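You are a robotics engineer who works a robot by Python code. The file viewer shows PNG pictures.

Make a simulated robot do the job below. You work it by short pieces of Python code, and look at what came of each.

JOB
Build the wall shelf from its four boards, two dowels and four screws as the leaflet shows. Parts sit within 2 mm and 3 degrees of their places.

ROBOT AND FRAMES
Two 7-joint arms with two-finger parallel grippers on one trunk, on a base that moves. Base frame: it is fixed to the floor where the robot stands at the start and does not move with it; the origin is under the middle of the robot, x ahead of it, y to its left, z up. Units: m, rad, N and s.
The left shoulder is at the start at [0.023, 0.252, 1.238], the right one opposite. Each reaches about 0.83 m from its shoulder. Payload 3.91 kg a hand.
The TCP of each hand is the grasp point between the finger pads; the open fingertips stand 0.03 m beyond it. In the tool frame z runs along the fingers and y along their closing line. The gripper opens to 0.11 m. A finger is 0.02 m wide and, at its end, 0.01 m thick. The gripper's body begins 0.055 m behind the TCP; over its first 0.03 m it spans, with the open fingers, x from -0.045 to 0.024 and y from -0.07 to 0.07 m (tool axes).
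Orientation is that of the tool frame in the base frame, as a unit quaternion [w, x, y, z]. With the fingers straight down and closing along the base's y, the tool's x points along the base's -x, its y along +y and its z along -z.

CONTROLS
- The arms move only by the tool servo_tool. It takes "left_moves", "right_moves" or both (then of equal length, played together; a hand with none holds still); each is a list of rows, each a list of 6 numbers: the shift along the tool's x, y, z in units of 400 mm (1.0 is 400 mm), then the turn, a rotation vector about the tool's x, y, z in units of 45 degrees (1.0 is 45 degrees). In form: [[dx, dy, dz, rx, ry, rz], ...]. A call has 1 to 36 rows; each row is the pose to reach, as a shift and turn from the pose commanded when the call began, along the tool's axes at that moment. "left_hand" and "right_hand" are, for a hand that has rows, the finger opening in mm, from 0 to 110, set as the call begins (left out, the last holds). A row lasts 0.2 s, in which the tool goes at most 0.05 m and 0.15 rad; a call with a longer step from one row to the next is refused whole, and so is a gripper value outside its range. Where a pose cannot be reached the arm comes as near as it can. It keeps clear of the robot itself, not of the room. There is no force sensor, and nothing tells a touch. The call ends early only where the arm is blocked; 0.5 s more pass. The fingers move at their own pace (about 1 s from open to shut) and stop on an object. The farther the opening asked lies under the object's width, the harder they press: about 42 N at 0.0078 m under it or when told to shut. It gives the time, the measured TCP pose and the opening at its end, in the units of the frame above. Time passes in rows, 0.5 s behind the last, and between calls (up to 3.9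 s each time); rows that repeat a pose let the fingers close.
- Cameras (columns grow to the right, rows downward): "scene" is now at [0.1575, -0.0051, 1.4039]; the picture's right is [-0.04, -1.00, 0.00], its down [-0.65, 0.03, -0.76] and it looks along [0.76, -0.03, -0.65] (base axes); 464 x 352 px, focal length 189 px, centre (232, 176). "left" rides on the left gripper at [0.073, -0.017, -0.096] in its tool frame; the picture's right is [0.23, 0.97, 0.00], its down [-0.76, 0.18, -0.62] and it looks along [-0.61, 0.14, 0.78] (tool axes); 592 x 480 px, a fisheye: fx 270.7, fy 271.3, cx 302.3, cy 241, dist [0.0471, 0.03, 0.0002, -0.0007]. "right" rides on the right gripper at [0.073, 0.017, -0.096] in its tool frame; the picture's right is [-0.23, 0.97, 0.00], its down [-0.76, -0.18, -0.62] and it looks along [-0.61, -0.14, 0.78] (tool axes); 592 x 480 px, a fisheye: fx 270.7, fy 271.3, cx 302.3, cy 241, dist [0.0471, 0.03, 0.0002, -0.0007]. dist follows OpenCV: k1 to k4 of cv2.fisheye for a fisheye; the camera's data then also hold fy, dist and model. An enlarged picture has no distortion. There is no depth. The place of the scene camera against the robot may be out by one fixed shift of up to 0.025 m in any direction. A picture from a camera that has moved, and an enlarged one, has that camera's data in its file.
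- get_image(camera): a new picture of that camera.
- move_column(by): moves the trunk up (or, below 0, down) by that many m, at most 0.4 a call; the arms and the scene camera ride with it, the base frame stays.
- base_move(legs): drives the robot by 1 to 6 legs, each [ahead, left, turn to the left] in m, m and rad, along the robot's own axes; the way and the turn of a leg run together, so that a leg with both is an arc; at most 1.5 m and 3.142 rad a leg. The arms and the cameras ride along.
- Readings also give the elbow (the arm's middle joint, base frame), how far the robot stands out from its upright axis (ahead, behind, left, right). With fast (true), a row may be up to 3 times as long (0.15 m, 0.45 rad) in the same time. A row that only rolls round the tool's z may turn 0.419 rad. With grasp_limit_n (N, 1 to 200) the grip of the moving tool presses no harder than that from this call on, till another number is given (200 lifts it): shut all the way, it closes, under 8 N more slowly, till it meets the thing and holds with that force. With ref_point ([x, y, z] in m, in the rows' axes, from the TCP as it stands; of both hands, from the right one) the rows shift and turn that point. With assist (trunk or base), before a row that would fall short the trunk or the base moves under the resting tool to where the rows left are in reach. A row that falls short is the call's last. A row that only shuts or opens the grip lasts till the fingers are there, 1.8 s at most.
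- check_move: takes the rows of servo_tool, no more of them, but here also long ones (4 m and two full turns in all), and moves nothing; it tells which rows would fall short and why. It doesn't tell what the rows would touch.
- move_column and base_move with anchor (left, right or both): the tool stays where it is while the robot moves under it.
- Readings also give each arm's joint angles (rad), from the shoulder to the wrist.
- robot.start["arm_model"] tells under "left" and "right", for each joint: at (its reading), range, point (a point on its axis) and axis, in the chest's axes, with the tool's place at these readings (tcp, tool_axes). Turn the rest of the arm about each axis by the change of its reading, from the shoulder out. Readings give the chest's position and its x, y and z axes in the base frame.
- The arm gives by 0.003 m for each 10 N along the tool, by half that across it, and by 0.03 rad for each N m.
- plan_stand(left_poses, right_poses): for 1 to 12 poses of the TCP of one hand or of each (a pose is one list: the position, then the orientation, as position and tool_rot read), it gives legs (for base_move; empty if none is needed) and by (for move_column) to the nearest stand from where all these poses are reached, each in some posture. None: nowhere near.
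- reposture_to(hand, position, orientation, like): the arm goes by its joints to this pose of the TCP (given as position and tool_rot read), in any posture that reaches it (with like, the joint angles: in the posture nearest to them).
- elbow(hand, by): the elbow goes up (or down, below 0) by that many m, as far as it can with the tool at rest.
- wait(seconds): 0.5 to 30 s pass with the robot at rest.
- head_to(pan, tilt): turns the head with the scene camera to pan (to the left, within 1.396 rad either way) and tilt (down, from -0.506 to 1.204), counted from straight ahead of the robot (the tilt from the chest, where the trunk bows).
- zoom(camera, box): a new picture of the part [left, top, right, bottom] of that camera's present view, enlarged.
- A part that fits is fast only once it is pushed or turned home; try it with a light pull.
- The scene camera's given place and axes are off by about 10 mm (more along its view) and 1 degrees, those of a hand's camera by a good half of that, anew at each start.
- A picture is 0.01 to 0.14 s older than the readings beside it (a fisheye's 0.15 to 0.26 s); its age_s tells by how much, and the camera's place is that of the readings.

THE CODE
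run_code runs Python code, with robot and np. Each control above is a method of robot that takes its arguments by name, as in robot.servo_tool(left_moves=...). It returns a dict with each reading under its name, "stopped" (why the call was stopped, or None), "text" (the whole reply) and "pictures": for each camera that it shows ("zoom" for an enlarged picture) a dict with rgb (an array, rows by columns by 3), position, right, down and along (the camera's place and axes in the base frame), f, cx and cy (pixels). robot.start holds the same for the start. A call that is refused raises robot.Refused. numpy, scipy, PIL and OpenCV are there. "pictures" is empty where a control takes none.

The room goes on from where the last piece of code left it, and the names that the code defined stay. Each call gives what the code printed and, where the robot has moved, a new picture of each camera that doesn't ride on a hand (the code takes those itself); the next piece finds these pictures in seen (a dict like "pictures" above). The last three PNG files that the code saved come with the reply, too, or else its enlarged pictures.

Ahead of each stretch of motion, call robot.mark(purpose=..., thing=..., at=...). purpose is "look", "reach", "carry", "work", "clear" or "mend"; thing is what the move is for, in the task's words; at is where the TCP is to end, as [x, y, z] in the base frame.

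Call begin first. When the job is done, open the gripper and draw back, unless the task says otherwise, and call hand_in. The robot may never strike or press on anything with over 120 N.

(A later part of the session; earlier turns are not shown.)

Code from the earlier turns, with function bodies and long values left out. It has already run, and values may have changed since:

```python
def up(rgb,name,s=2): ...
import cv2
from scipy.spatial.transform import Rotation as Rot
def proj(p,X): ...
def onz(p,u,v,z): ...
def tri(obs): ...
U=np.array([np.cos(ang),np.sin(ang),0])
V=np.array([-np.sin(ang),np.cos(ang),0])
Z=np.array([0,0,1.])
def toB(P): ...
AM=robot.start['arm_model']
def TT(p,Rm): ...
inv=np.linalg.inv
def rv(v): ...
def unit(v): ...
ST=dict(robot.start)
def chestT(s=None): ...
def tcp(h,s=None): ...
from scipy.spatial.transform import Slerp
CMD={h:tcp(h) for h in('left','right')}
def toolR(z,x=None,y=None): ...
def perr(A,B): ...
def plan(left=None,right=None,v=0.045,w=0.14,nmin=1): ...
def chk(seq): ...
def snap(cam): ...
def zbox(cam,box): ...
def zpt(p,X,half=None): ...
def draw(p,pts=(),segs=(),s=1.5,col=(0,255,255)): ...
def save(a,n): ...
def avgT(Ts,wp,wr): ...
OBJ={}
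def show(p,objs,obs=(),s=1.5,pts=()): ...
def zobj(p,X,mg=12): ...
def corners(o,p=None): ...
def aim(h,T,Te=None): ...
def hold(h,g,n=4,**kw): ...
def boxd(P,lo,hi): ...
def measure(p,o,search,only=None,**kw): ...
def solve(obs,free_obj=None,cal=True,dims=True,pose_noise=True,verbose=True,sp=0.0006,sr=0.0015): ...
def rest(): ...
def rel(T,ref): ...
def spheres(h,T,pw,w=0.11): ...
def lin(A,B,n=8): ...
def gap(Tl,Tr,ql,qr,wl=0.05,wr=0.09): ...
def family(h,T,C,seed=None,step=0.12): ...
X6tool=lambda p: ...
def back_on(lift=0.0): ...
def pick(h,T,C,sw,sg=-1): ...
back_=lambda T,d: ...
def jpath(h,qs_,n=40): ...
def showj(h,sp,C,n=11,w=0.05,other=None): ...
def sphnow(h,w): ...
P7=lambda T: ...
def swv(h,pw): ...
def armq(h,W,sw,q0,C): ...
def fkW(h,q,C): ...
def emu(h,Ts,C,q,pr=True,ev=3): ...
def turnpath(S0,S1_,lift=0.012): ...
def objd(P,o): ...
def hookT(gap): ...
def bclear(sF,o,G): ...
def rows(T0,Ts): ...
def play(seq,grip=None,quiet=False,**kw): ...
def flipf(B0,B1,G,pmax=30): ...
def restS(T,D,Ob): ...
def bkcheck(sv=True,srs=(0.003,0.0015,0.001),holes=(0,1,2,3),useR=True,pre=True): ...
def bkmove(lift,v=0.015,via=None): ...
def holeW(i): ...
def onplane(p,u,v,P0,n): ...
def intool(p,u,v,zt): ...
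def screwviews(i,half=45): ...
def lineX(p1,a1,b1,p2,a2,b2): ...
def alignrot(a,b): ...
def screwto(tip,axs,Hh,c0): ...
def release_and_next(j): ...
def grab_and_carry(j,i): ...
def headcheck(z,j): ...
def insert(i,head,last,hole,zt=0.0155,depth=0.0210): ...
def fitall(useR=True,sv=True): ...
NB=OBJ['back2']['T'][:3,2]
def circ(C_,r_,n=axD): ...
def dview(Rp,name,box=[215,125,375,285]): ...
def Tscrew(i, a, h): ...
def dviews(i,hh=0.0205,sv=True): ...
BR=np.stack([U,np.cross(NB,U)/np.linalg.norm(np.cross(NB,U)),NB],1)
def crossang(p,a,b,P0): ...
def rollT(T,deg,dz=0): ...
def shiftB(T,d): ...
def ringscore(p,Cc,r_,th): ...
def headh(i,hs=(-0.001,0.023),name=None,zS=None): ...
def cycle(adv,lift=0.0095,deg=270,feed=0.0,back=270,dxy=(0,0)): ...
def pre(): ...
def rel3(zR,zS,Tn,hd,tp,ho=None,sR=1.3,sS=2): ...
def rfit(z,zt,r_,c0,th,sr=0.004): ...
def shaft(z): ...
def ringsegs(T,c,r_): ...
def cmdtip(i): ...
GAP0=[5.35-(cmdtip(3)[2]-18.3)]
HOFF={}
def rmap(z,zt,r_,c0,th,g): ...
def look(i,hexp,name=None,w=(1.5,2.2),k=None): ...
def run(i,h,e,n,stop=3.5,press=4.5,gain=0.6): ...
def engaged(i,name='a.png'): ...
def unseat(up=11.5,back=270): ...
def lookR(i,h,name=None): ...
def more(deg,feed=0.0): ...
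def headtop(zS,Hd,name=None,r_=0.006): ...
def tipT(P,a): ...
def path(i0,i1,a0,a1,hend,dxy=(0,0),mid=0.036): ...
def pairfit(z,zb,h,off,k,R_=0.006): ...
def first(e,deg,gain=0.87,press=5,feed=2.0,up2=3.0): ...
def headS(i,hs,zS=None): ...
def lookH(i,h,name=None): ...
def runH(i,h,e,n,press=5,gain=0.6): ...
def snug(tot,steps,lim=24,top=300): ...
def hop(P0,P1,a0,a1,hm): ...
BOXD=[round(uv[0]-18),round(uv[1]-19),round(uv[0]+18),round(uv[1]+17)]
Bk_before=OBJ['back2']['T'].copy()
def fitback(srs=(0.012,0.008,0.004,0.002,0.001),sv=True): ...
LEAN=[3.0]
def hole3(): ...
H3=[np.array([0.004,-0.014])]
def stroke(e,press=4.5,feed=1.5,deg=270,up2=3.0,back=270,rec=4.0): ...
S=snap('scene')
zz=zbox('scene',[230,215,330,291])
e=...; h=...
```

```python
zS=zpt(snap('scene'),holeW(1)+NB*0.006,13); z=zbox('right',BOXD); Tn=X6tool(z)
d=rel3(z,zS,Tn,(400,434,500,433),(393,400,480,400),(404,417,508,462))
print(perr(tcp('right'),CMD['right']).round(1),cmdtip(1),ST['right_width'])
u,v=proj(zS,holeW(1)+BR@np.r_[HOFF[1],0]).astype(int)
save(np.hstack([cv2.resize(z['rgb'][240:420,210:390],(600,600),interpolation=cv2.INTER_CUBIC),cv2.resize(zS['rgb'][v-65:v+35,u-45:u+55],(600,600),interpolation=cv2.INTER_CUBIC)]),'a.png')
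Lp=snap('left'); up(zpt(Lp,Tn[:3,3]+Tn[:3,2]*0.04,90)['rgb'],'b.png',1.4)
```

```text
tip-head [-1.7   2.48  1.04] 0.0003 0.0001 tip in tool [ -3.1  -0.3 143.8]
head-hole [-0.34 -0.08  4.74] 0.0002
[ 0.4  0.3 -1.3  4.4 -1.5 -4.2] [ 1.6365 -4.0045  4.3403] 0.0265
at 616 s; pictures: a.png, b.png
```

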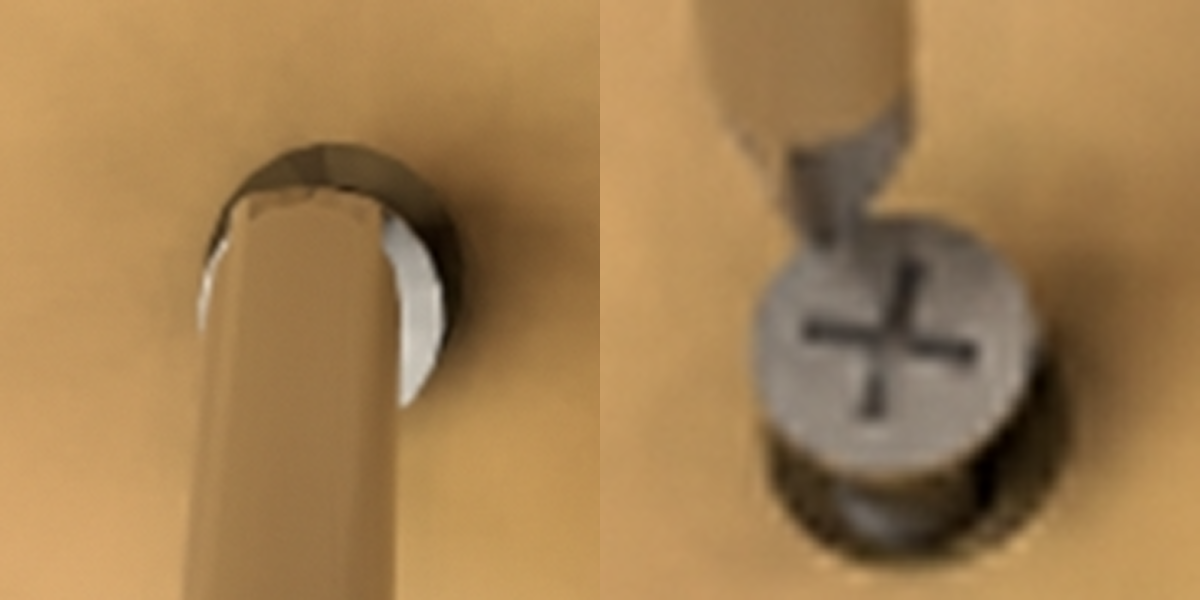

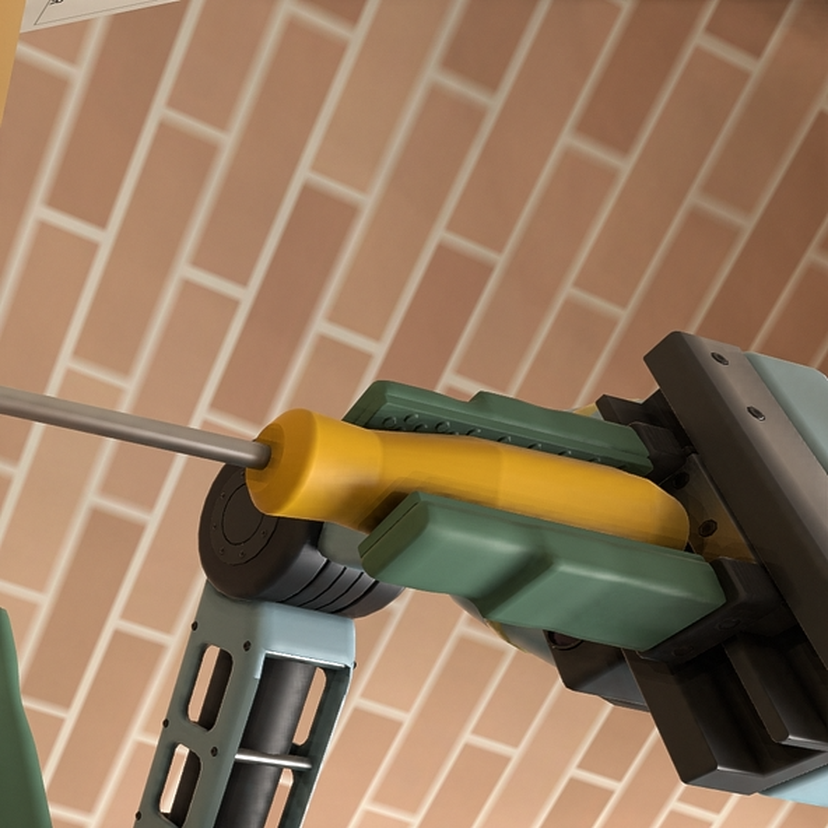

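```python
c_old=cmdtip(1); tipL=np.array([-0.0031,-0.0003,0.1438]); Tt=TT(tipL,np.eye(3)); SH0=shaft(z); GAP0[0]=1.04-(cmdtip(1)[2]-4.7); print(GAP0,SH0)
zS_,Ho,Hd=headS(1,(0.003,0.006)); im,b=headtop(zS_,Hd); print(HOFF[1]*1000,((Hd-Ho)@BR*1000).round(1),b)
robot.mark(purpose='mend',thing='screwdriver tip back into the screw',at=list(tipT(Hd-NB*0.004,139)[:3,3]))
T0=CMD['right'].copy(); T1=shiftB(rollT(T0,-9),[1.5,-2.2,0])
sq=[shiftB(rollT(T0,-5),[1.0,-1.5,0.8]),rollT(T1,0,-0.0005),rollT(T1,0,0.002),rollT(T1,0,0.005),rollT(T1,0,0.009)]
r=play({'right':sq},quiet=True); engaged(1); Tseat=CMD['right'].copy()
```

```text
[np.float64(1.1997072365846995)] (np.float64(302.5), np.float64(-0.05), np.float64(516.5))
[ 3.1 -6.9] [-0.4 -0.   4.7] (np.float64(-132.7410475117636), 76, np.int64(-2), np.int64(-2))
press 3.8 twist -5.5 q7 -2.412 w 0.0265 left [1.4 0.2 0.4 2.9 2.1 2.5] cmd [ 3.  -5.6 -4.5] shaft (np.float64(303.5), np.float64(-0.07), np.float64(515.5))
at 617 s; pictures: scene, a.png
```

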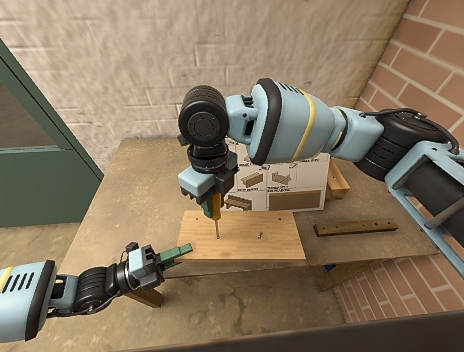

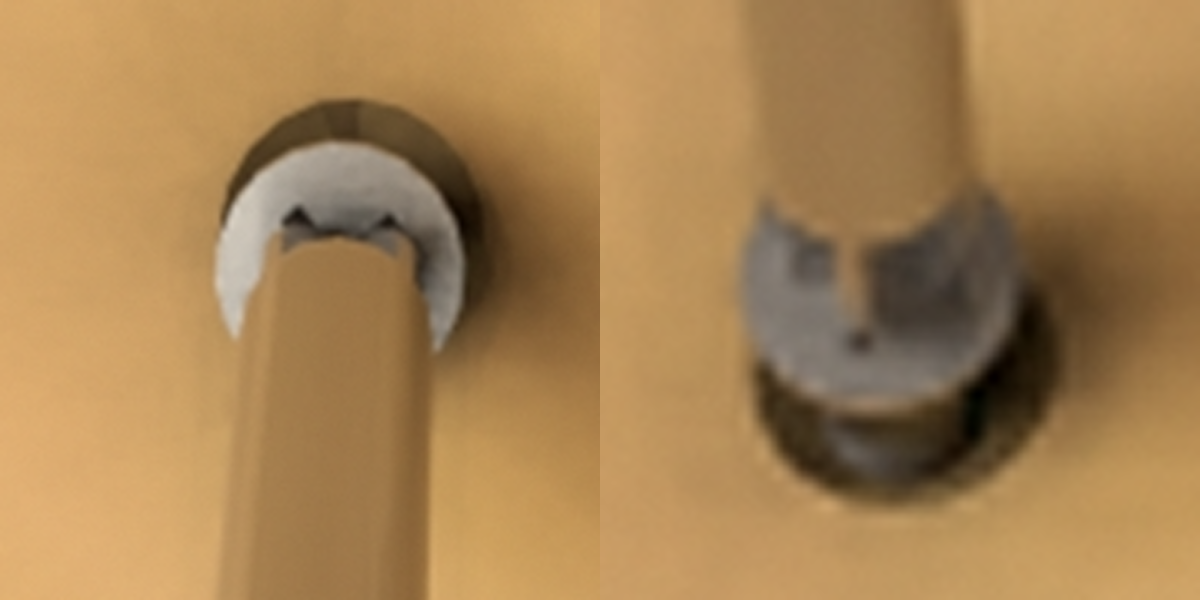

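```python
def turn(deg,dz=0.0,feed=1.35,lean=3.5):
    T0=CMD['right'].copy(); L=lambda T,k=1:shiftB(T,[0,lean*k,0]); d=dz/1000
    n=int(np.ceil((deg-7)/23.0)); return [L(rollT(T0,0,d),0.3),L(rollT(T0,7,d))]+[L(rollT(T0,7+(deg-7)*s,d+feed/1000*s)) for s in np.linspace(0,1,n+1)[1:]]
robot.mark(purpose='work',thing='left screw in the shelf board',at=list(tipT(holeW(1)+BR@np.r_[HOFF[1],-0.004],139)[:3,3]))
r=play({'right':turn(279,2.5)},quiet=True); engaged(1); print('hole3',hole3())
```

```text
press 6.8 twist 17.8 q7 2.44 w 0.0268 left [ 0.8 -0.   0.4  2.3  7.3  7.3] cmd [ 3.  -2.1 -8.3] shaft (np.float64(295.5), np.float64(-0.01), np.float64(519.5))
hole3 [  6.4 -25.8]
at 620 s; pictures: scene, a.png
```

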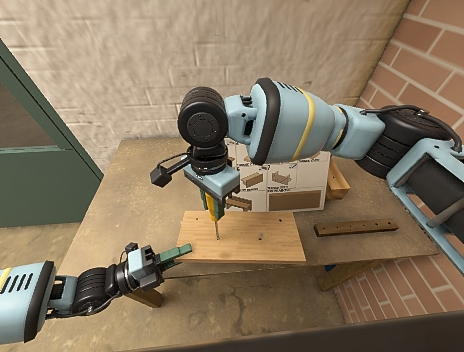

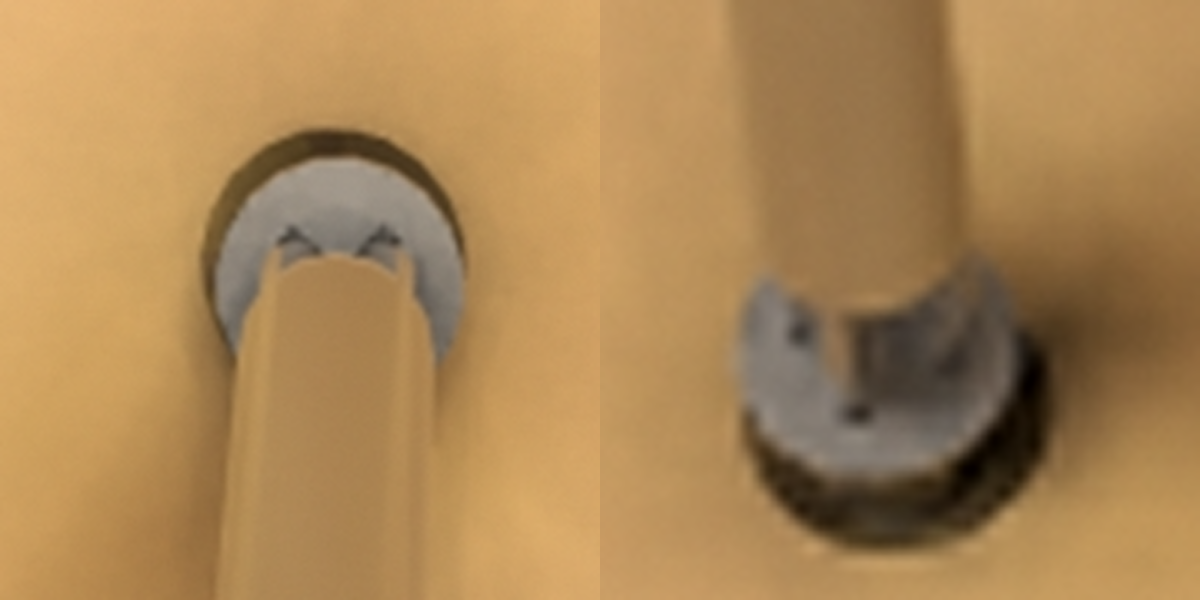

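```python
T0=CMD['right'].copy(); T1=shiftB(T0,[0,-3.5,0]); sq=[rollT(T1,0,-0.006),rollT(T1,0,-0.013)]+[rollT(T1,-279*s,-0.013) for s in np.linspace(0,1,14)[1:]]
r=play({'right':sq+[sq[-1].copy()]},quiet=True)
print(hole3()); zS_,Ho,Hd=headS(1,(0.0021,0.005)); print(HOFF[1]*1000,((Hd-Ho)@BR*1000).round(1))
A0,B0=holeW(1),holeW(3); A1=A0+BR@np.r_[HOFF[1],0]; B1=B0+BR@np.r_[H3[0],0]
ang=np.arctan2((B1-A1)@V,(B1-A1)@U)-np.arctan2((B0-A0)@V,(B0-A0)@U); print(np.degrees(ang))
M=TT(A1,rv(Z*ang))@TT(-A0,np.eye(3)); M[2,3]=0
OBJ['back2']['T']=M@OBJ['back2']['T']; OBJ['shelf6']['T']=OBJ['back2']['T']@inv(back_on())
fitback((0.003,0.002,0.001)); print(toB(corners('shelf6')).round(3)); print(toB(corners('back2')).round(3))
TL=CMD['left']; print(toB(TL[:3,3]),[np.round([TL[:3,k]@U,TL[:3,k]@V,TL[2,k]],2) for k in range(3)],ST['left_joint angles'],toB(ST['left_elbow']))
```

```text
[  6.6 -26.4]
[ 2.9 -8.1] [-0.4 -0.   3.5]
-5.789720861300894
[0.2, 0.1, 0.3, 0.2, 0.2] [0.5, 0.5, 0.1] moved [  3.99 -11.21  -1.79   0.01   0.63  -5.41]
[[0.372 0.052 0.8  ]
 [0.37  0.034 0.802]
 [0.373 0.064 0.899]
 [0.371 0.047 0.901]
 [0.69  0.021 0.8  ]
 [0.689 0.003 0.802]
 [0.691 0.033 0.899]
 [0.69  0.016 0.901]]
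[[ 0.367 -0.     0.907]
 [ 0.367  0.002  0.925]
 [ 0.38   0.143  0.889]
 [ 0.381  0.146  0.906]
 [ 0.686 -0.031  0.907]
 [ 0.686 -0.029  0.925]
 [ 0.699  0.113  0.889]
 [ 0.7    0.115  0.906]]
[0.3809 0.0139 0.9133] [array([-0.35,  0.93, -0.11]), array([0.01, 0.12, 0.99]), array([ 0.94,  0.35, -0.05])] [1.127, 1.005, -1.941, 2.025, -2.171, -0.536, 1.477] [-0.0299 -0.127   1.1101]
at 624 s; pictures: scene, a.png, b.png
```

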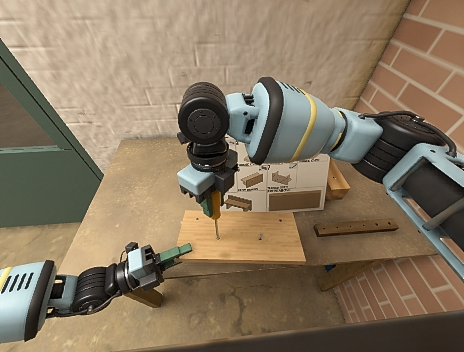

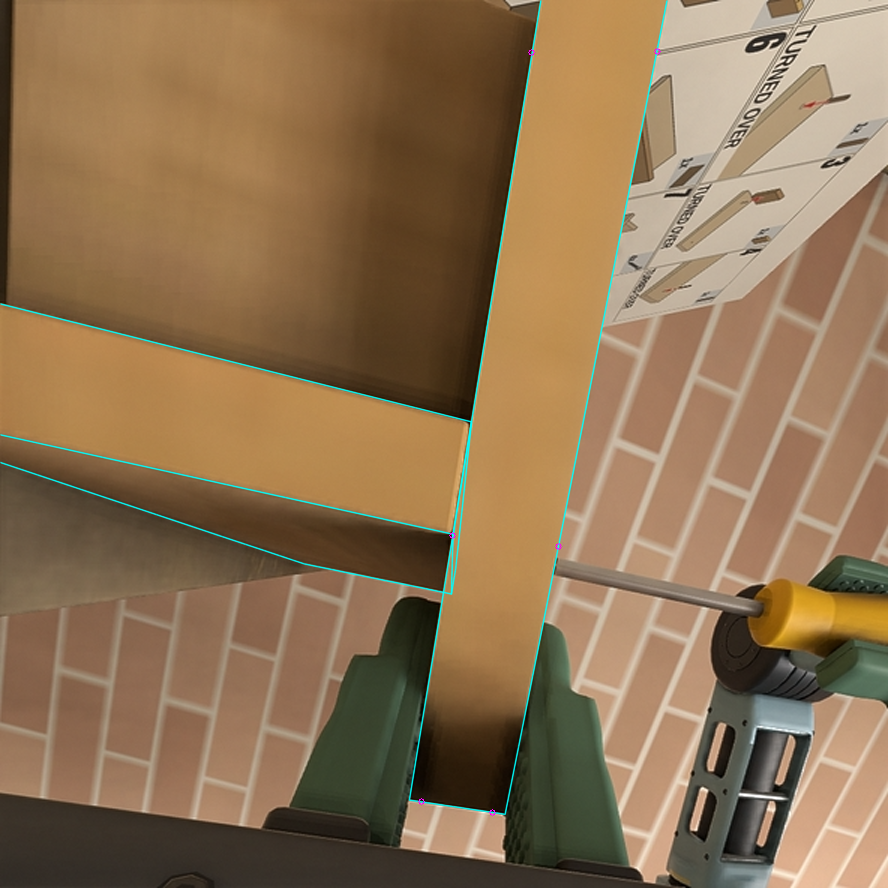

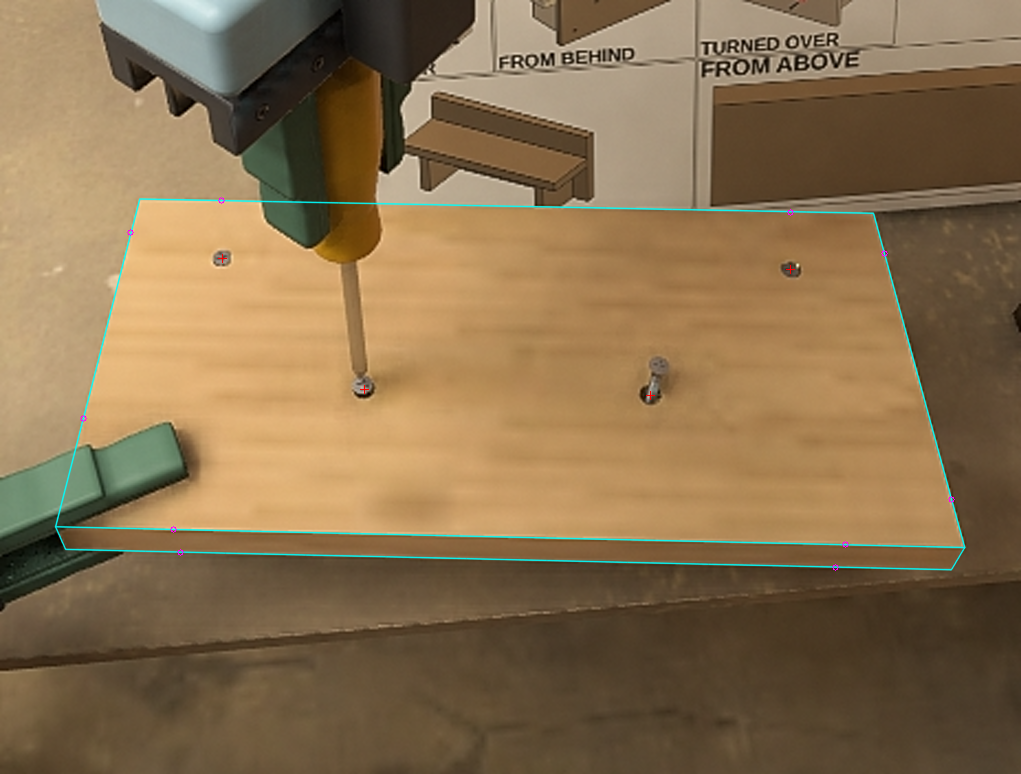

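```python
Tb=OBJ['back2']['T']; cs=corners('shelf6'); eL=unit(cs[4]-cs[0]); eD=unit(cs[2]-cs[0]); eN=unit(cs[0]-cs[1]); endC=(cs[2]+cs[3])/2
print(np.degrees(np.arctan2(eL@V,eL@U)),eD@NB,[round(float(x),3) for x in(eN@U,eN@V,eN[2])])
def gripL(p,below=0.036,out=0.004):
    p=np.radians(p); zz=eL*np.cos(p)-eD*np.sin(p); return TT(endC-eD*below-eL*out,toolR(zz,x=eD))
for p in(15,25):
    Tg=gripL(p); Tpre=Tg.copy(); Tpre[:3,3]-=eL*0.045; K1=back_(CMD['left'],0.055)
    Km=TT((K1[:3,3]+Tpre[:3,3])/2-U*0.012,Slerp([0,1],Rot.from_matrix([K1[:3,:3],Tpre[:3,:3]]))(0.5).as_matrix())
    seq=plan(left=[K1,Km,Tpre,Tg]); print('pitch',p,len(seq['left'])); out=emu('left',seq['left'],chestT(),ST['left_joint angles'],ev=4); chk(seq)
    P_,R_=spheres('left',Tg,out[-1][2],0.03); print('lowest',(P_[:,2]-R_).min().round(3),gap(Tg,CMD['right'],out[-1][0],ST['right_joint angles'])[2:4])
    Tg2=TT(Tg[:3,3]+V*0.004,rv(Z*np.radians(6))@Tg[:3,:3]); chk({'left':seq['left']+lin(Tg,Tg2,3)})
```

```text
-5.493312224874456 0.9999504364279177 [0.095, 0.988, -0.126]
pitch 15 18
0 e0.0000 [ 1.15  1.05 -1.98  2.03 -2.23 -0.58  1.52] sw 112 elb [-0.04 -0.14  1.12] [0.174 0.557 0.783]
4 e0.0000 [ 1.25  1.11 -2.08  1.88 -2.61 -0.79  1.52] sw 123 elb [-0.05 -0.14  1.14] [0.19  0.611 0.836]
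8 e0.0000 [ 1.29  1.   -2.05  1.69 -2.85 -0.88  1.28] sw 120 elb [-0.03 -0.11  1.13] [0.155 0.593 0.832]
12 e0.0001 [ 1.5   0.86 -2.3   1.56 -2.86 -0.94  0.83] sw 129 elb [-0.   -0.06  1.16] [0.137 0.588 0.84 ]
16 e0.0000 [ 1.5   0.75 -2.28  1.62 -2.83 -0.77  0.68] sw 124 elb [ 0.02 -0.04  1.15] [0.101 0.528 0.777]
17 e0.0000 [ 1.5   0.75 -2.28  1.62 -2.83 -0.77  0.68] sw 124 elb [ 0.02 -0.04  1.15] [0.101 0.527 0.776]
every row is in reach
lowest 0.831 (np.float64(0.141), (np.int64(16), np.int64(24)))
every row is in reach
pitch 25 19
0 e0.0000 [ 1.15  1.05 -1.98  2.03 -2.23 -0.58  1.52] sw 112 elb [-0.04 -0.13  1.12] [0.173 0.557 0.782]
4 e0.0000 [ 1.28  1.12 -2.11  1.9  -2.63 -0.76  1.57] sw 123 elb [-0.05 -0.14  1.15] [0.193 0.613 0.835]
8 e0.0002 [ 1.39  1.   -2.15  1.75 -2.86 -0.81  1.37] sw 122 elb [-0.03 -0.1   1.15] [0.159 0.595 0.829]
12 e0.0000 [ 1.63  0.85 -2.43  1.64 -2.86 -0.84  0.95] sw 132 elb [-0.   -0.05  1.19] [0.144 0.596 0.847]
16 e0.0000 [ 1.67  0.71 -2.43  1.71 -2.83 -0.63  0.73] sw 129 elb [ 0.03 -0.02  1.19] [0.103 0.534 0.784]
18 e0.0000 [ 1.66  0.7  -2.42  1.71 -2.83 -0.61  0.73] sw 129 elb [ 0.03 -0.02  1.19] [0.1   0.529 0.777]
every row is in reach
lowest 0.839 (np.float64(0.121), (np.int64(16), np.int64(24)))
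every row is in reach
at 624 s; pictures: scene
```

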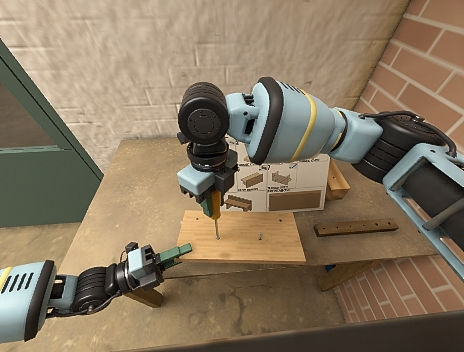

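```python
for p in(6,10,15,25,35):
    Tg=gripL(p); Tg2=TT(Tg[:3,3]+V*0.004,rv(Z*np.radians(6))@Tg[:3,:3]); Tpre=Tg.copy(); Tpre[:3,3]-=eL*0.04
    o=[]
    for T_ in(Tpre,Tg,Tg2):
        F=[f for f in family('left',T_,chestT(),seed=ST['left_joint angles'],step=0.06) if f[1][5]<0 and f[1][4]<0 and f[1][2]<0]; b=max(F,key=lambda f:f[2]); G=[f[0] for f in F if f[2]>0.0]
        o.append('sw %.0f (%.0f..%.0f) m %.2f'%(b[0],min(G),max(G),b[2]) if G else 'none')
    P_,R_=spheres('left',Tg,b[3],0.03); print(p,o,b[1].round(2),'lowest',(P_[:,2]-R_).min().round(3))
```

```text
6 ['none', 'none', 'none'] [ 1.17  0.84 -1.88  1.58 -2.98 -0.8   0.75] lowest 0.818
10 ['none', 'none', 'none'] [ 1.22  0.85 -1.92  1.62 -3.02 -0.73  0.79] lowest 0.823
Traceback (most recent call last):
  File "code234", line 5, in <module>
    F=[f for f in family('left',T_,chestT(),seed=ST['left_joint angles'],step=0.06) if f[1][5]<0 and f[1][4]<0 and f[1][2]<0]; b=max(F,key=lambda f:f[2]); G=[f[0] for f in F if f[2]>0.0]
                                                                                                                                 ~~~^^^^^^^^^^^^^^^^^^^^^
ValueError: max() iterable argument is empty
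at 624 s; pictures: none, as the robot has not moved
```

```python
print(AM['left']['range'])
for p in(8,15,25):
    Tg=gripL(p); F=[f for f in family('left',Tg,chestT(),seed=ST['left_joint angles'],step=0.06) if 40<f[0]<160]
    for sg in(-1,1):
        G=sorted([f for f in F if f[1][5]*sg>0],key=lambda f:f[0])
        for f in G[::max(1,len(G)//6)]: print(p,'sw %.0f m %.2f'%(f[0],f[2]),f[1].round(2))
```

```text
[[-1.15192, 2.96706], [-0.40143, 2.56563], [-2.56563, 2.56563], [0.03491, 2.51327], [-2.86234, 2.86234], [-2.00713, 2.00713], [-3.00197, 3.00197]]
8 sw 41 m 0.67 [ 0.32  0.48 -0.41  1.55  1.94 -1.34  1.63]
8 sw 56 m 0.72 [ 0.43  0.63 -0.66  1.55  2.15 -1.17  1.54]
8 sw 69 m 0.50 [ 0.57  0.74 -0.92  1.55  2.36 -1.04  1.42]
8 sw 81 m 0.29 [ 0.73  0.81 -1.18  1.55  2.57 -0.95  1.29]
8 sw 91 m 0.07 [ 0.91  0.84 -1.45  1.55  2.79 -0.89  1.14]
8 sw 101 m -0.15 [ 1.09  0.84 -1.71  1.55  3.01 -0.86  0.98]
8 sw 41 m 0.67 [ 0.32  0.48 -0.41  1.55 -1.2   1.34 -1.51]
8 sw 56 m 0.84 [ 0.43  0.63 -0.66  1.55 -1.    1.17 -1.6 ]
8 sw 69 m 0.96 [ 0.57  0.74 -0.92  1.55 -0.78  1.04 -1.72]
8 sw 81 m 0.96 [ 0.73  0.81 -1.18  1.55 -0.57  0.95 -1.86]
8 sw 91 m 0.96 [ 0.91  0.84 -1.45  1.55 -0.35  0.89 -2.01]
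8 sw 101 m 0.84 [ 1.09  0.84 -1.71  1.55 -0.13  0.86 -2.17]
15 sw 42 m 0.69 [ 0.34  0.51 -0.43  1.62  1.83 -1.32  1.73]
15 sw 57 m 0.84 [ 0.45  0.66 -0.68  1.62  2.02 -1.13  1.66]
15 sw 70 m 0.64 [ 0.6   0.77 -0.94  1.62  2.22 -0.99  1.55]
15 sw 81 m 0.43 [ 0.78  0.84 -1.21  1.62  2.43 -0.88  1.43]
15 sw 91 m 0.22 [ 0.96  0.87 -1.47  1.62  2.64 -0.81  1.28]
15 sw 101 m -0.01 [ 1.14  0.86 -1.73  1.62  2.87 -0.76  1.12]
15 sw 110 m -0.25 [ 1.3   0.83 -1.97  1.62  3.11 -0.74  0.94]
15 sw 42 m 0.69 [ 0.34  0.51 -0.43  1.62 -1.31  1.32 -1.41]
15 sw 57 m 0.87 [ 0.45  0.66 -0.68  1.62 -1.12  1.13 -1.49]
15 sw 70 m 0.89 [ 0.6   0.77 -0.94  1.62 -0.92  0.99 -1.59]
15 sw 81 m 0.89 [ 0.78  0.84 -1.21  1.62 -0.71  0.88 -1.71]
15 sw 91 m 0.89 [ 0.96  0.87 -1.47  1.62 -0.5   0.81 -1.86]
15 sw 101 m 0.84 [ 1.14  0.86 -1.73  1.62 -0.27  0.76 -2.02]
15 sw 110 m 0.60 [ 1.3   0.83 -1.97  1.62 -0.03  0.74 -2.2 ]
25 sw 42 m 0.67 [ 0.36  0.53 -0.44  1.71  1.65 -1.34  1.87]
25 sw 59 m 0.80 [ 0.51  0.7  -0.73  1.71  1.85 -1.11  1.83]
25 sw 73 m 0.80 [ 0.7   0.82 -1.04  1.71  2.05 -0.93  1.74]
25 sw 86 m 0.59 [ 0.92  0.88 -1.35  1.71  2.27 -0.79  1.62]
25 sw 96 m 0.36 [ 1.14  0.89 -1.65  1.71  2.51 -0.68  1.46]
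25 sw 107 m 0.09 [ 1.33  0.86 -1.92  1.71  2.78 -0.62  1.26]
25 sw 42 m 0.67 [ 0.36  0.53 -0.44  1.71 -1.49  1.34 -1.27]
25 sw 59 m 0.80 [ 0.51  0.7  -0.73  1.71 -1.29  1.11 -1.31]
25 sw 73 m 0.80 [ 0.7   0.82 -1.04  1.71 -1.09  0.93 -1.4 ]
25 sw 86 m 0.80 [ 0.92  0.88 -1.35  1.71 -0.87  0.79 -1.52]
25 sw 96 m 0.80 [ 1.14  0.89 -1.65  1.71 -0.63  0.68 -1.68]
25 sw 107 m 0.64 [ 1.33  0.86 -1.92  1.71 -0.37  0.62 -1.88]
at 624 s; pictures: none, as the robot has not moved
```

```python
Tg=gripL(12); Tpre=Tg.copy(); Tpre[:3,3]-=eL*0.04; K1=back_(CMD['left'],0.055)
Km=TT((K1[:3,3]+Tpre[:3,3])/2-U*0.010,Slerp([0,1],Rot.from_matrix([K1[:3,:3],Tpre[:3,:3]]))(0.5).as_matrix())
sq=[CMD['left'].copy()]*2+plan(left=[K1,Km,Tpre])['left']; chk({'left':sq})
Bi_=inv(OBJ['back2']['T']); cb=(corners('back2')@Bi_[:3,:3].T+Bi_[:3,3]); cs_=(corners('shelf6')@Bi_[:3,:3].T+Bi_[:3,3])
def fing(T,w=0.045): return np.array([T[:3,:3]@np.array([x,s*(w/2+t),z_])+T[:3,3] for x in(-.01,.01) for s in(-1,1) for t in(0,0.011) for z_ in(0.03,0.015,0,-0.02)])
print([round(float(min(boxd(fing(T)@Bi_[:3,:3].T+Bi_[:3,3],c.min(0),c.max(0)).min() for c in(cb,cs_)))*1000) for T in sq])
robot.mark(purpose='mend',thing='firmer hold on the shelf board',at=list(Tg[:3,3]))
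r=play({'left':sq},grip={'left':45}); rest()
Lp=snap('left'); save(show(Lp,['back2','shelf6'],s=1.6,pts=[Tg[:3,3]]),'a.png')
```

```text
every row is in reach
[11, 11, 13, 14, 21, 24, 23, 20, 17, 15, 16, 16, 15, 19, 18, 18, 18, 19, 19]
left B [0.3283 0.0555 0.8633] err [ 0.6  0.2 -0.8  3.5 -0.7 -0.2] w 0.0446 elb [ 0.008 -0.051  1.151] q [1.466, 0.812, -2.251, 1.55, -2.88, -0.906, 0.696]
at 630 s; pictures: scene, a.png
```

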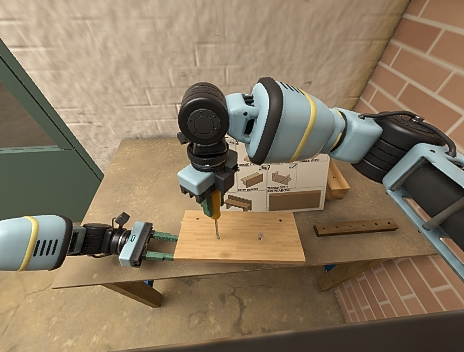

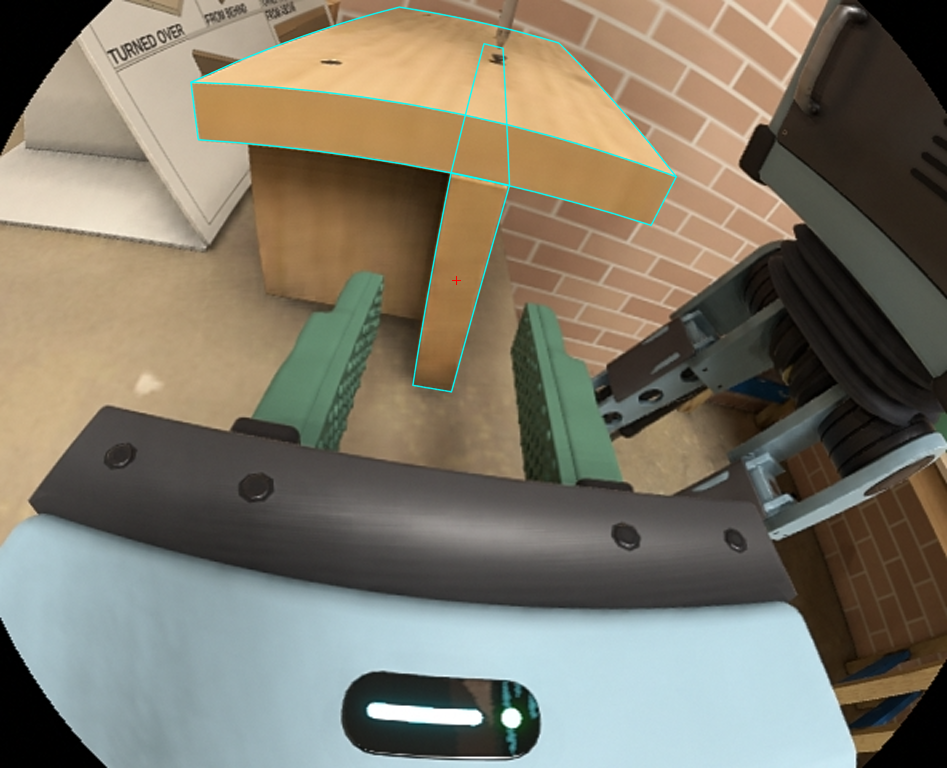

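```python
Tg_=aim('left',Tg); print(rel(Tg_,Tg))
Tg_=avgT([Tg,Tg_],[1,1],[1,1])
r=play({'left':plan(left=Tg_,v=0.02)['left']},grip={'left':32},quiet=True)
r=hold('left',0,3); 
piv=Tg[:3,3]+eL*0.02
def Mturn(s): return TT(piv+V*0.002*s,rv(Z*np.radians(6.0*s)))@TT(-piv,np.eye(3))
L0=CMD['left'].copy(); R0=CMD['right'].copy(); ss=[0.1,0.25,0.45,0.65,0.82,0.94,1.0]
seq={'left':[Mturn(s)@L0 for s in ss],'right':[Mturn(s*0.9)@R0 for s in ss]}; chk(seq)
if 0.015<ST['left_width']<0.0195:
    robot.mark(purpose='mend',thing='shelf back from the bench edge',at=list(seq['left'][-1][:3,3]))
    r=play(seq); rest()
    Lp=snap('left'); OBJ['back2']['T']=Mturn(0.85)@OBJ['back2']['T']; OBJ['shelf6']['T']=OBJ['back2']['T']@inv(back_on())
    save(show(Lp,['back2','shelf6'],s=1.6),'a.png'); S=snap('scene'); save(show(zobj(S,corners('back2'),10),['back2'],s=2.2),'b.png')
```

```text
[-0.22  0.2  -0.3  -0.03  0.08 -0.06]
left B [0.3672 0.0518 0.8657] err [0.  0.8 1.7 3.2 0.  1.3] w 0.0177 elb [ 0.021 -0.041  1.14 ] q [1.447, 0.756, -2.222, 1.593, -2.845, -0.812, 0.682]
every row is in reach
left B [0.3677 0.0493 0.8654] err [ -0.5  -1.7   1.4   0.7  -0.2 -13.6] w 0.0177 elb [ 0.011 -0.057  1.134] q [1.407, 0.805, -2.176, 1.653, -2.791, -0.726, 0.628]
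right B [0.4724 0.0782 1.0644] err [-0.7  0.1 -1.4  0.8 -0.9 -4.2] w 0.0266 elb [0.772 0.06  1.216] q [1.688, 0.204, -1.433, 1.738, 1.625, -1.714, -2.534]
at 634 s; pictures: scene, a.png, b.png
```

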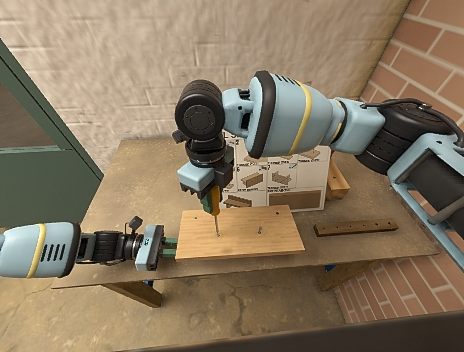

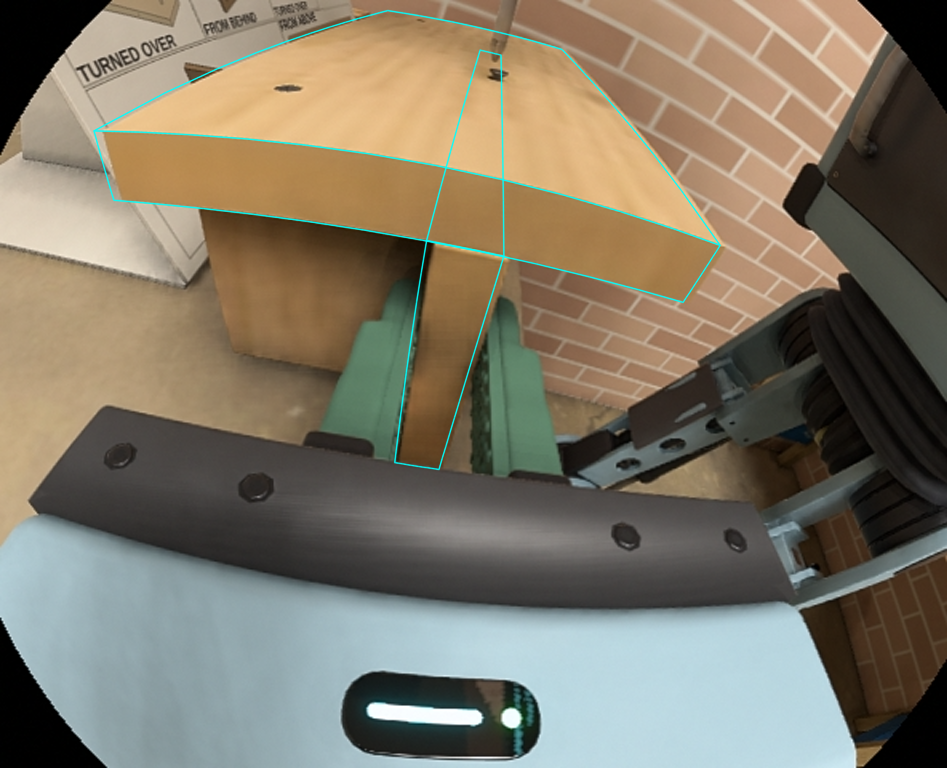

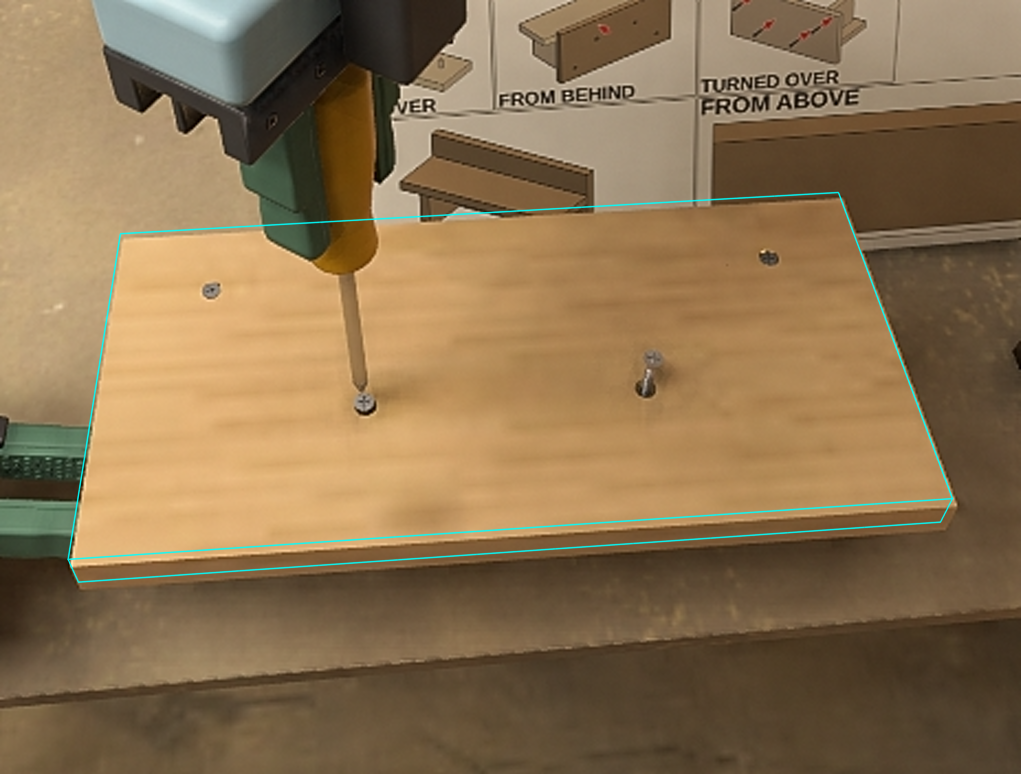

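```python
def fitback2(srs=(0.005,0.003,0.002,0.001),sv=True):
    Lp=snap('left'); S=snap('scene'); bk='back2'; sh='shelf6'
    zS=zobj(S,corners(bk),8); zL=zobj(Lp,corners(bk),5)
    for sr_ in srs:
        mS=measure(zS,bk,sr_); mL=measure(zL,bk,min(sr_,0.003),only=lambda f:f[0][1]==-1 and f[1][1]==-1)
        solve(mS+mL,cal=False,dims=False,verbose=False)
    OBJ[sh]['T']=OBJ[bk]['T']@inv(back_on())
    print([round(b['res'],1) for b in mS],[round(b['res'],1) for b in mL],'moved',rel(OBJ[bk]['T'],Bk_before))
    if sv: save(show(zS,[bk],mS,s=2.2,pts=[holeW(i) for i in range(4)]),'b.png')
fitback2(); HOFF.clear(); H3[0]=np.zeros(2); print(hole3(), [toB(holeW(i)).round(4) for i in range(4)], OBJ['back2']['T'][:3,2]@BR)
def closeup(i,hh,name='a.png'):
    z=zbox('right',BOXD); zS=zpt(snap('scene'),holeW(i)+NB*0.006,13); Lp=snap('left'); zL=zpt(Lp,holeW(i)+NB*hh/1000,40)
    save(np.hstack([draw(z,s=1.3)[130:630,150:600],draw(zS,s=2)[80:580,240:690],zL['rgb'][46:546,71:521]]),name); return z,zS,zL
z,zS,zL=closeup(1,4); zS_,Ho,Hd=headS(1,(0.0021,0.005)); im,b=headtop(zS_,Hd); print(HOFF[1]*1000,((Hd-Ho)@BR*1000).round(1),b,cmdtip(1),shaft(z))
R_=CMD['right'][:3,:3]; print('a',np.degrees(np.arctan2(R_[:,0]@BR[:,1],R_[:,0]@BR[:,0])))
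```

```text
[0.1, 0.1, 0.3, 0.1, 0.1] [0.4, 0.3, 0.3, 0.2] moved [ 3.05  1.01 -0.11  0.01 -0.02 -0.44]
[ 0.4 -0.2] [array([0.4134, 0.1141, 0.9103]), array([0.477 , 0.055 , 0.9177]), array([0.587 , 0.0541, 0.9177]), array([0.6516, 0.1121, 0.9103])] [-0.0016  0.003   1.    ]
[ 0.1 -0.1] [-0.4 -0.   3.4] (np.float64(-163.19474832762467), 78, np.int64(-2), np.int64(-2)) [-0.2169  3.0969  6.0767] (np.float64(301.5), np.float64(-0.05), np.float64(521.5))
a 144.58168168539268
at 634 s; pictures: b.png, a.png
```

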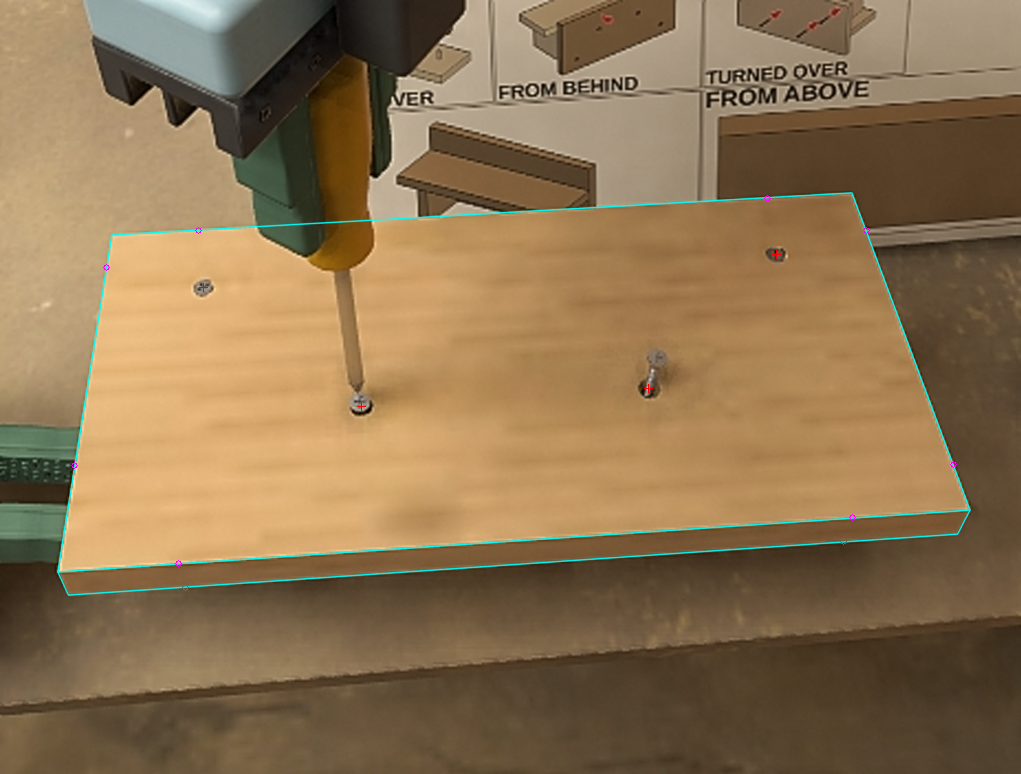

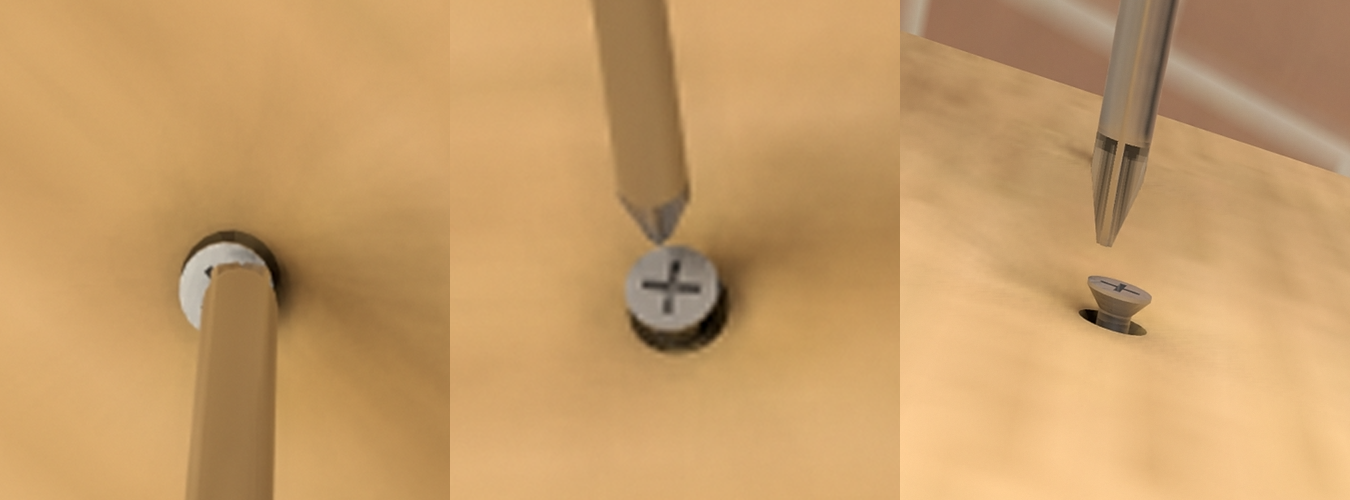

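```python
def rel3c(z,zS,zL,hd,tp,ho=None):
    fS=lambda x,y:(zS,(x-450+240)/2,(y+80)/2); fL=lambda x,y:(zL,x-900+71,y+46)
    f=lambda x:tri([fS(*x[:2]),fL(*x[2:])]); Hd,r1=f(hd); Tp,r2=f(tp); e=(Hd-Tp)@BR*1000
    print('head-tip',e.round(2),r1[0],r2[0],'head-hole',None if ho is None else ((Hd-f(ho)[0])@BR*1000).round(2)); return e
e=rel3c(z,zS,zL,(672,288,1120,289),(660,244,1104,245),(680,308,1112,322))
GAP0[0]=-e[2]-(cmdtip(1)[2]-3.5); print(GAP0); 
T=X6tool(z); print('tip px model',proj(z,(T@np.r_[tipL,1])[:3])*1.3-[150,130]); e2=lookH(1,3.5)
```

```text
head-tip [ 0.74 -2.54 -3.3 ] 0.0 0.0004 head-hole [-0.49 -0.1   3.27]
[np.float64(0.7207723853799761)]
tip px model [241.2569 269.6888]
h 3.5 head-tip [ 0.7 -2.6 -3.3] shaft [301.5 521.5] sc 12.9 cmd [-0.2  3.1  6.1]
at 634 s; pictures: 2269_zoom.png
```

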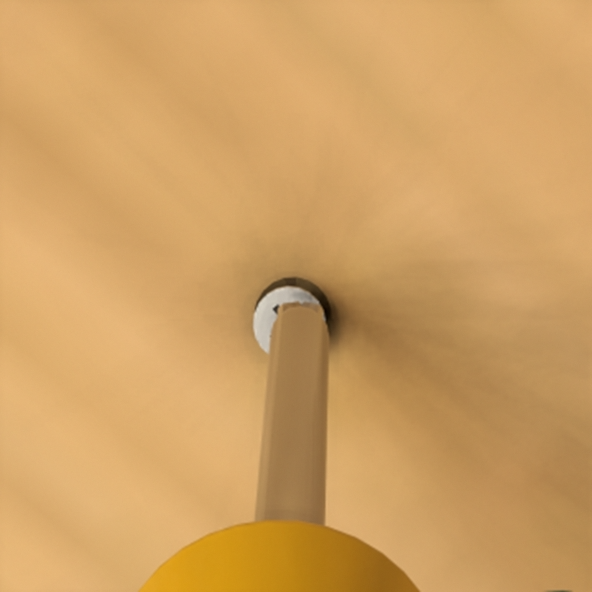

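```python
def stroke(e,press=4.5,feed=1.5,deg=278,up2=3.0,back=278,rec=4.0,da=0.0):
    T0=rollT(shiftB(CMD['right'],[e[0],e[1],0]),da); g=-e[2]; d=(g+rec+press)/1000; f=feed/1000
    sq=[rollT(T0,0,(g-2.5)/2000)] if (np.hypot(e[0],e[1])>1.2 or g>5) else []
    sq+=[rollT(T0,0,(g-0.8)/1000),rollT(T0,0,(g+3.0)/1000),rollT(T0,5,d)]
    n=int(np.ceil((deg-5)/23.0)); sq+=[rollT(T0,5+(deg-5)*s,d+f*s) for s in np.linspace(0,1,n+1)[1:]]
    if back is None: return sq
    top=(g-up2)/1000+f
    sq+=[rollT(T0,deg,d+f-press/1000),rollT(T0,deg,top)]
    n=int(np.ceil(back/23.3)); sq+=[rollT(T0,deg-back*s,top) for s in np.linspace(0,1,n+1)[1:]]
    return sq+[sq[-1].copy()]
robot.mark(purpose='work',thing='left screw in the shelf board',at=list(tipT(holeW(1)-NB*0.004,141)[:3,3]))
r=play({'right':stroke([e[0]*.85,e[1]*.85,e[2]],press=6,feed=1.35,da=3.5)},quiet=True)
h=2.05; e=lookH(1,h); z,zS,zL=closeup(1,3); print(hole3(),perr(tcp('left'),CMD['left']).round(1))
```

```text
h 2.05 head-tip [ 0.5  0.7 -3.1] shaft [303.5 522.5] sc 12.3 cmd [0.4 0.9 4.4]
[ 0.4 -0.4] [ -0.7  -1.5   1.    0.8  -1.6 -10.5]
at 641 s; pictures: scene, a.png
```

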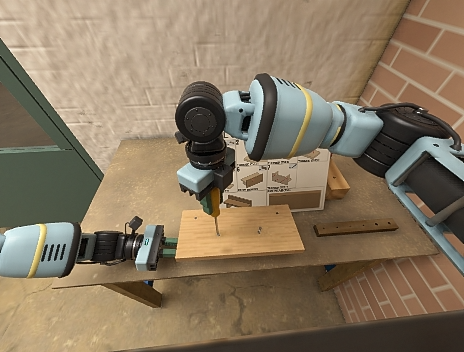

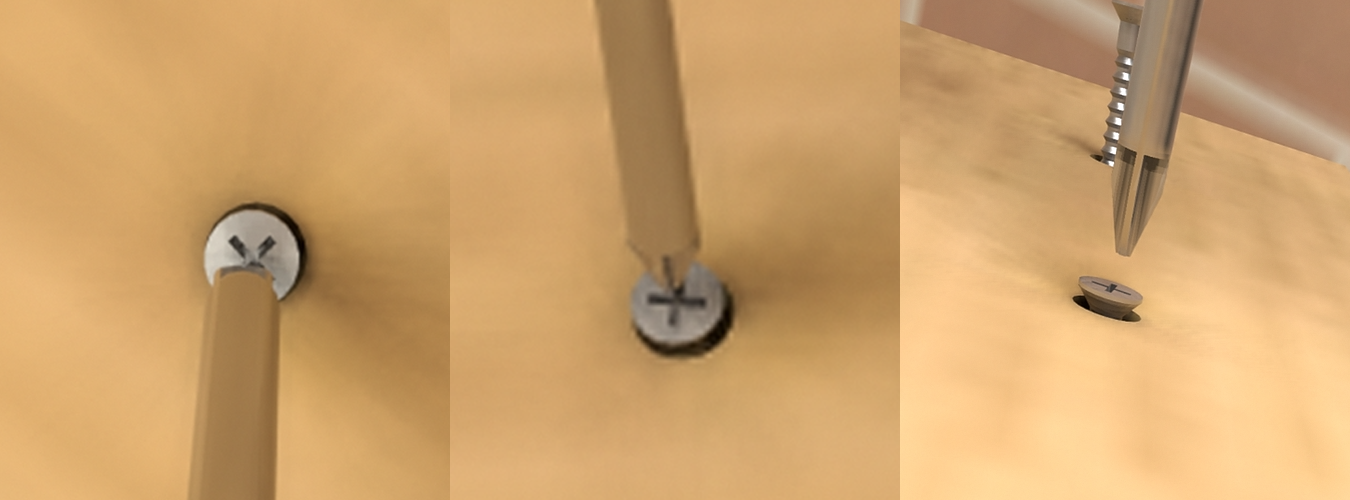

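```python
def aNow(): R_=CMD['right'][:3,:3]; return np.degrees(np.arctan2(R_[:,0]@BR[:,1],R_[:,0]@BR[:,0]))
r=play({'right':stroke([e[0]*.6,e[1]*.6,e[2]],press=6,feed=1.35,da=-2,deg=279,back=280)},quiet=True)
h=0.7; e=lookH(1,h); z,zS,zL=closeup(1,2); print(hole3(),aNow(),ST['right_joint angles'][5:])
Lp=snap('left'); up(zpt(Lp,holeW(1)+NB*0.002,18)['rgb'],'b.png',1.3)
```

```text
h 0.7 head-tip [-0.8 -0.5 -3. ] shaft [303.5 524.5] sc 12.7 cmd [0.7 1.3 3. ]
[ 0.4 -0. ] 144.08167262766395 [-1.751, -2.519]
at 647 s; pictures: scene, a.png, b.png
```

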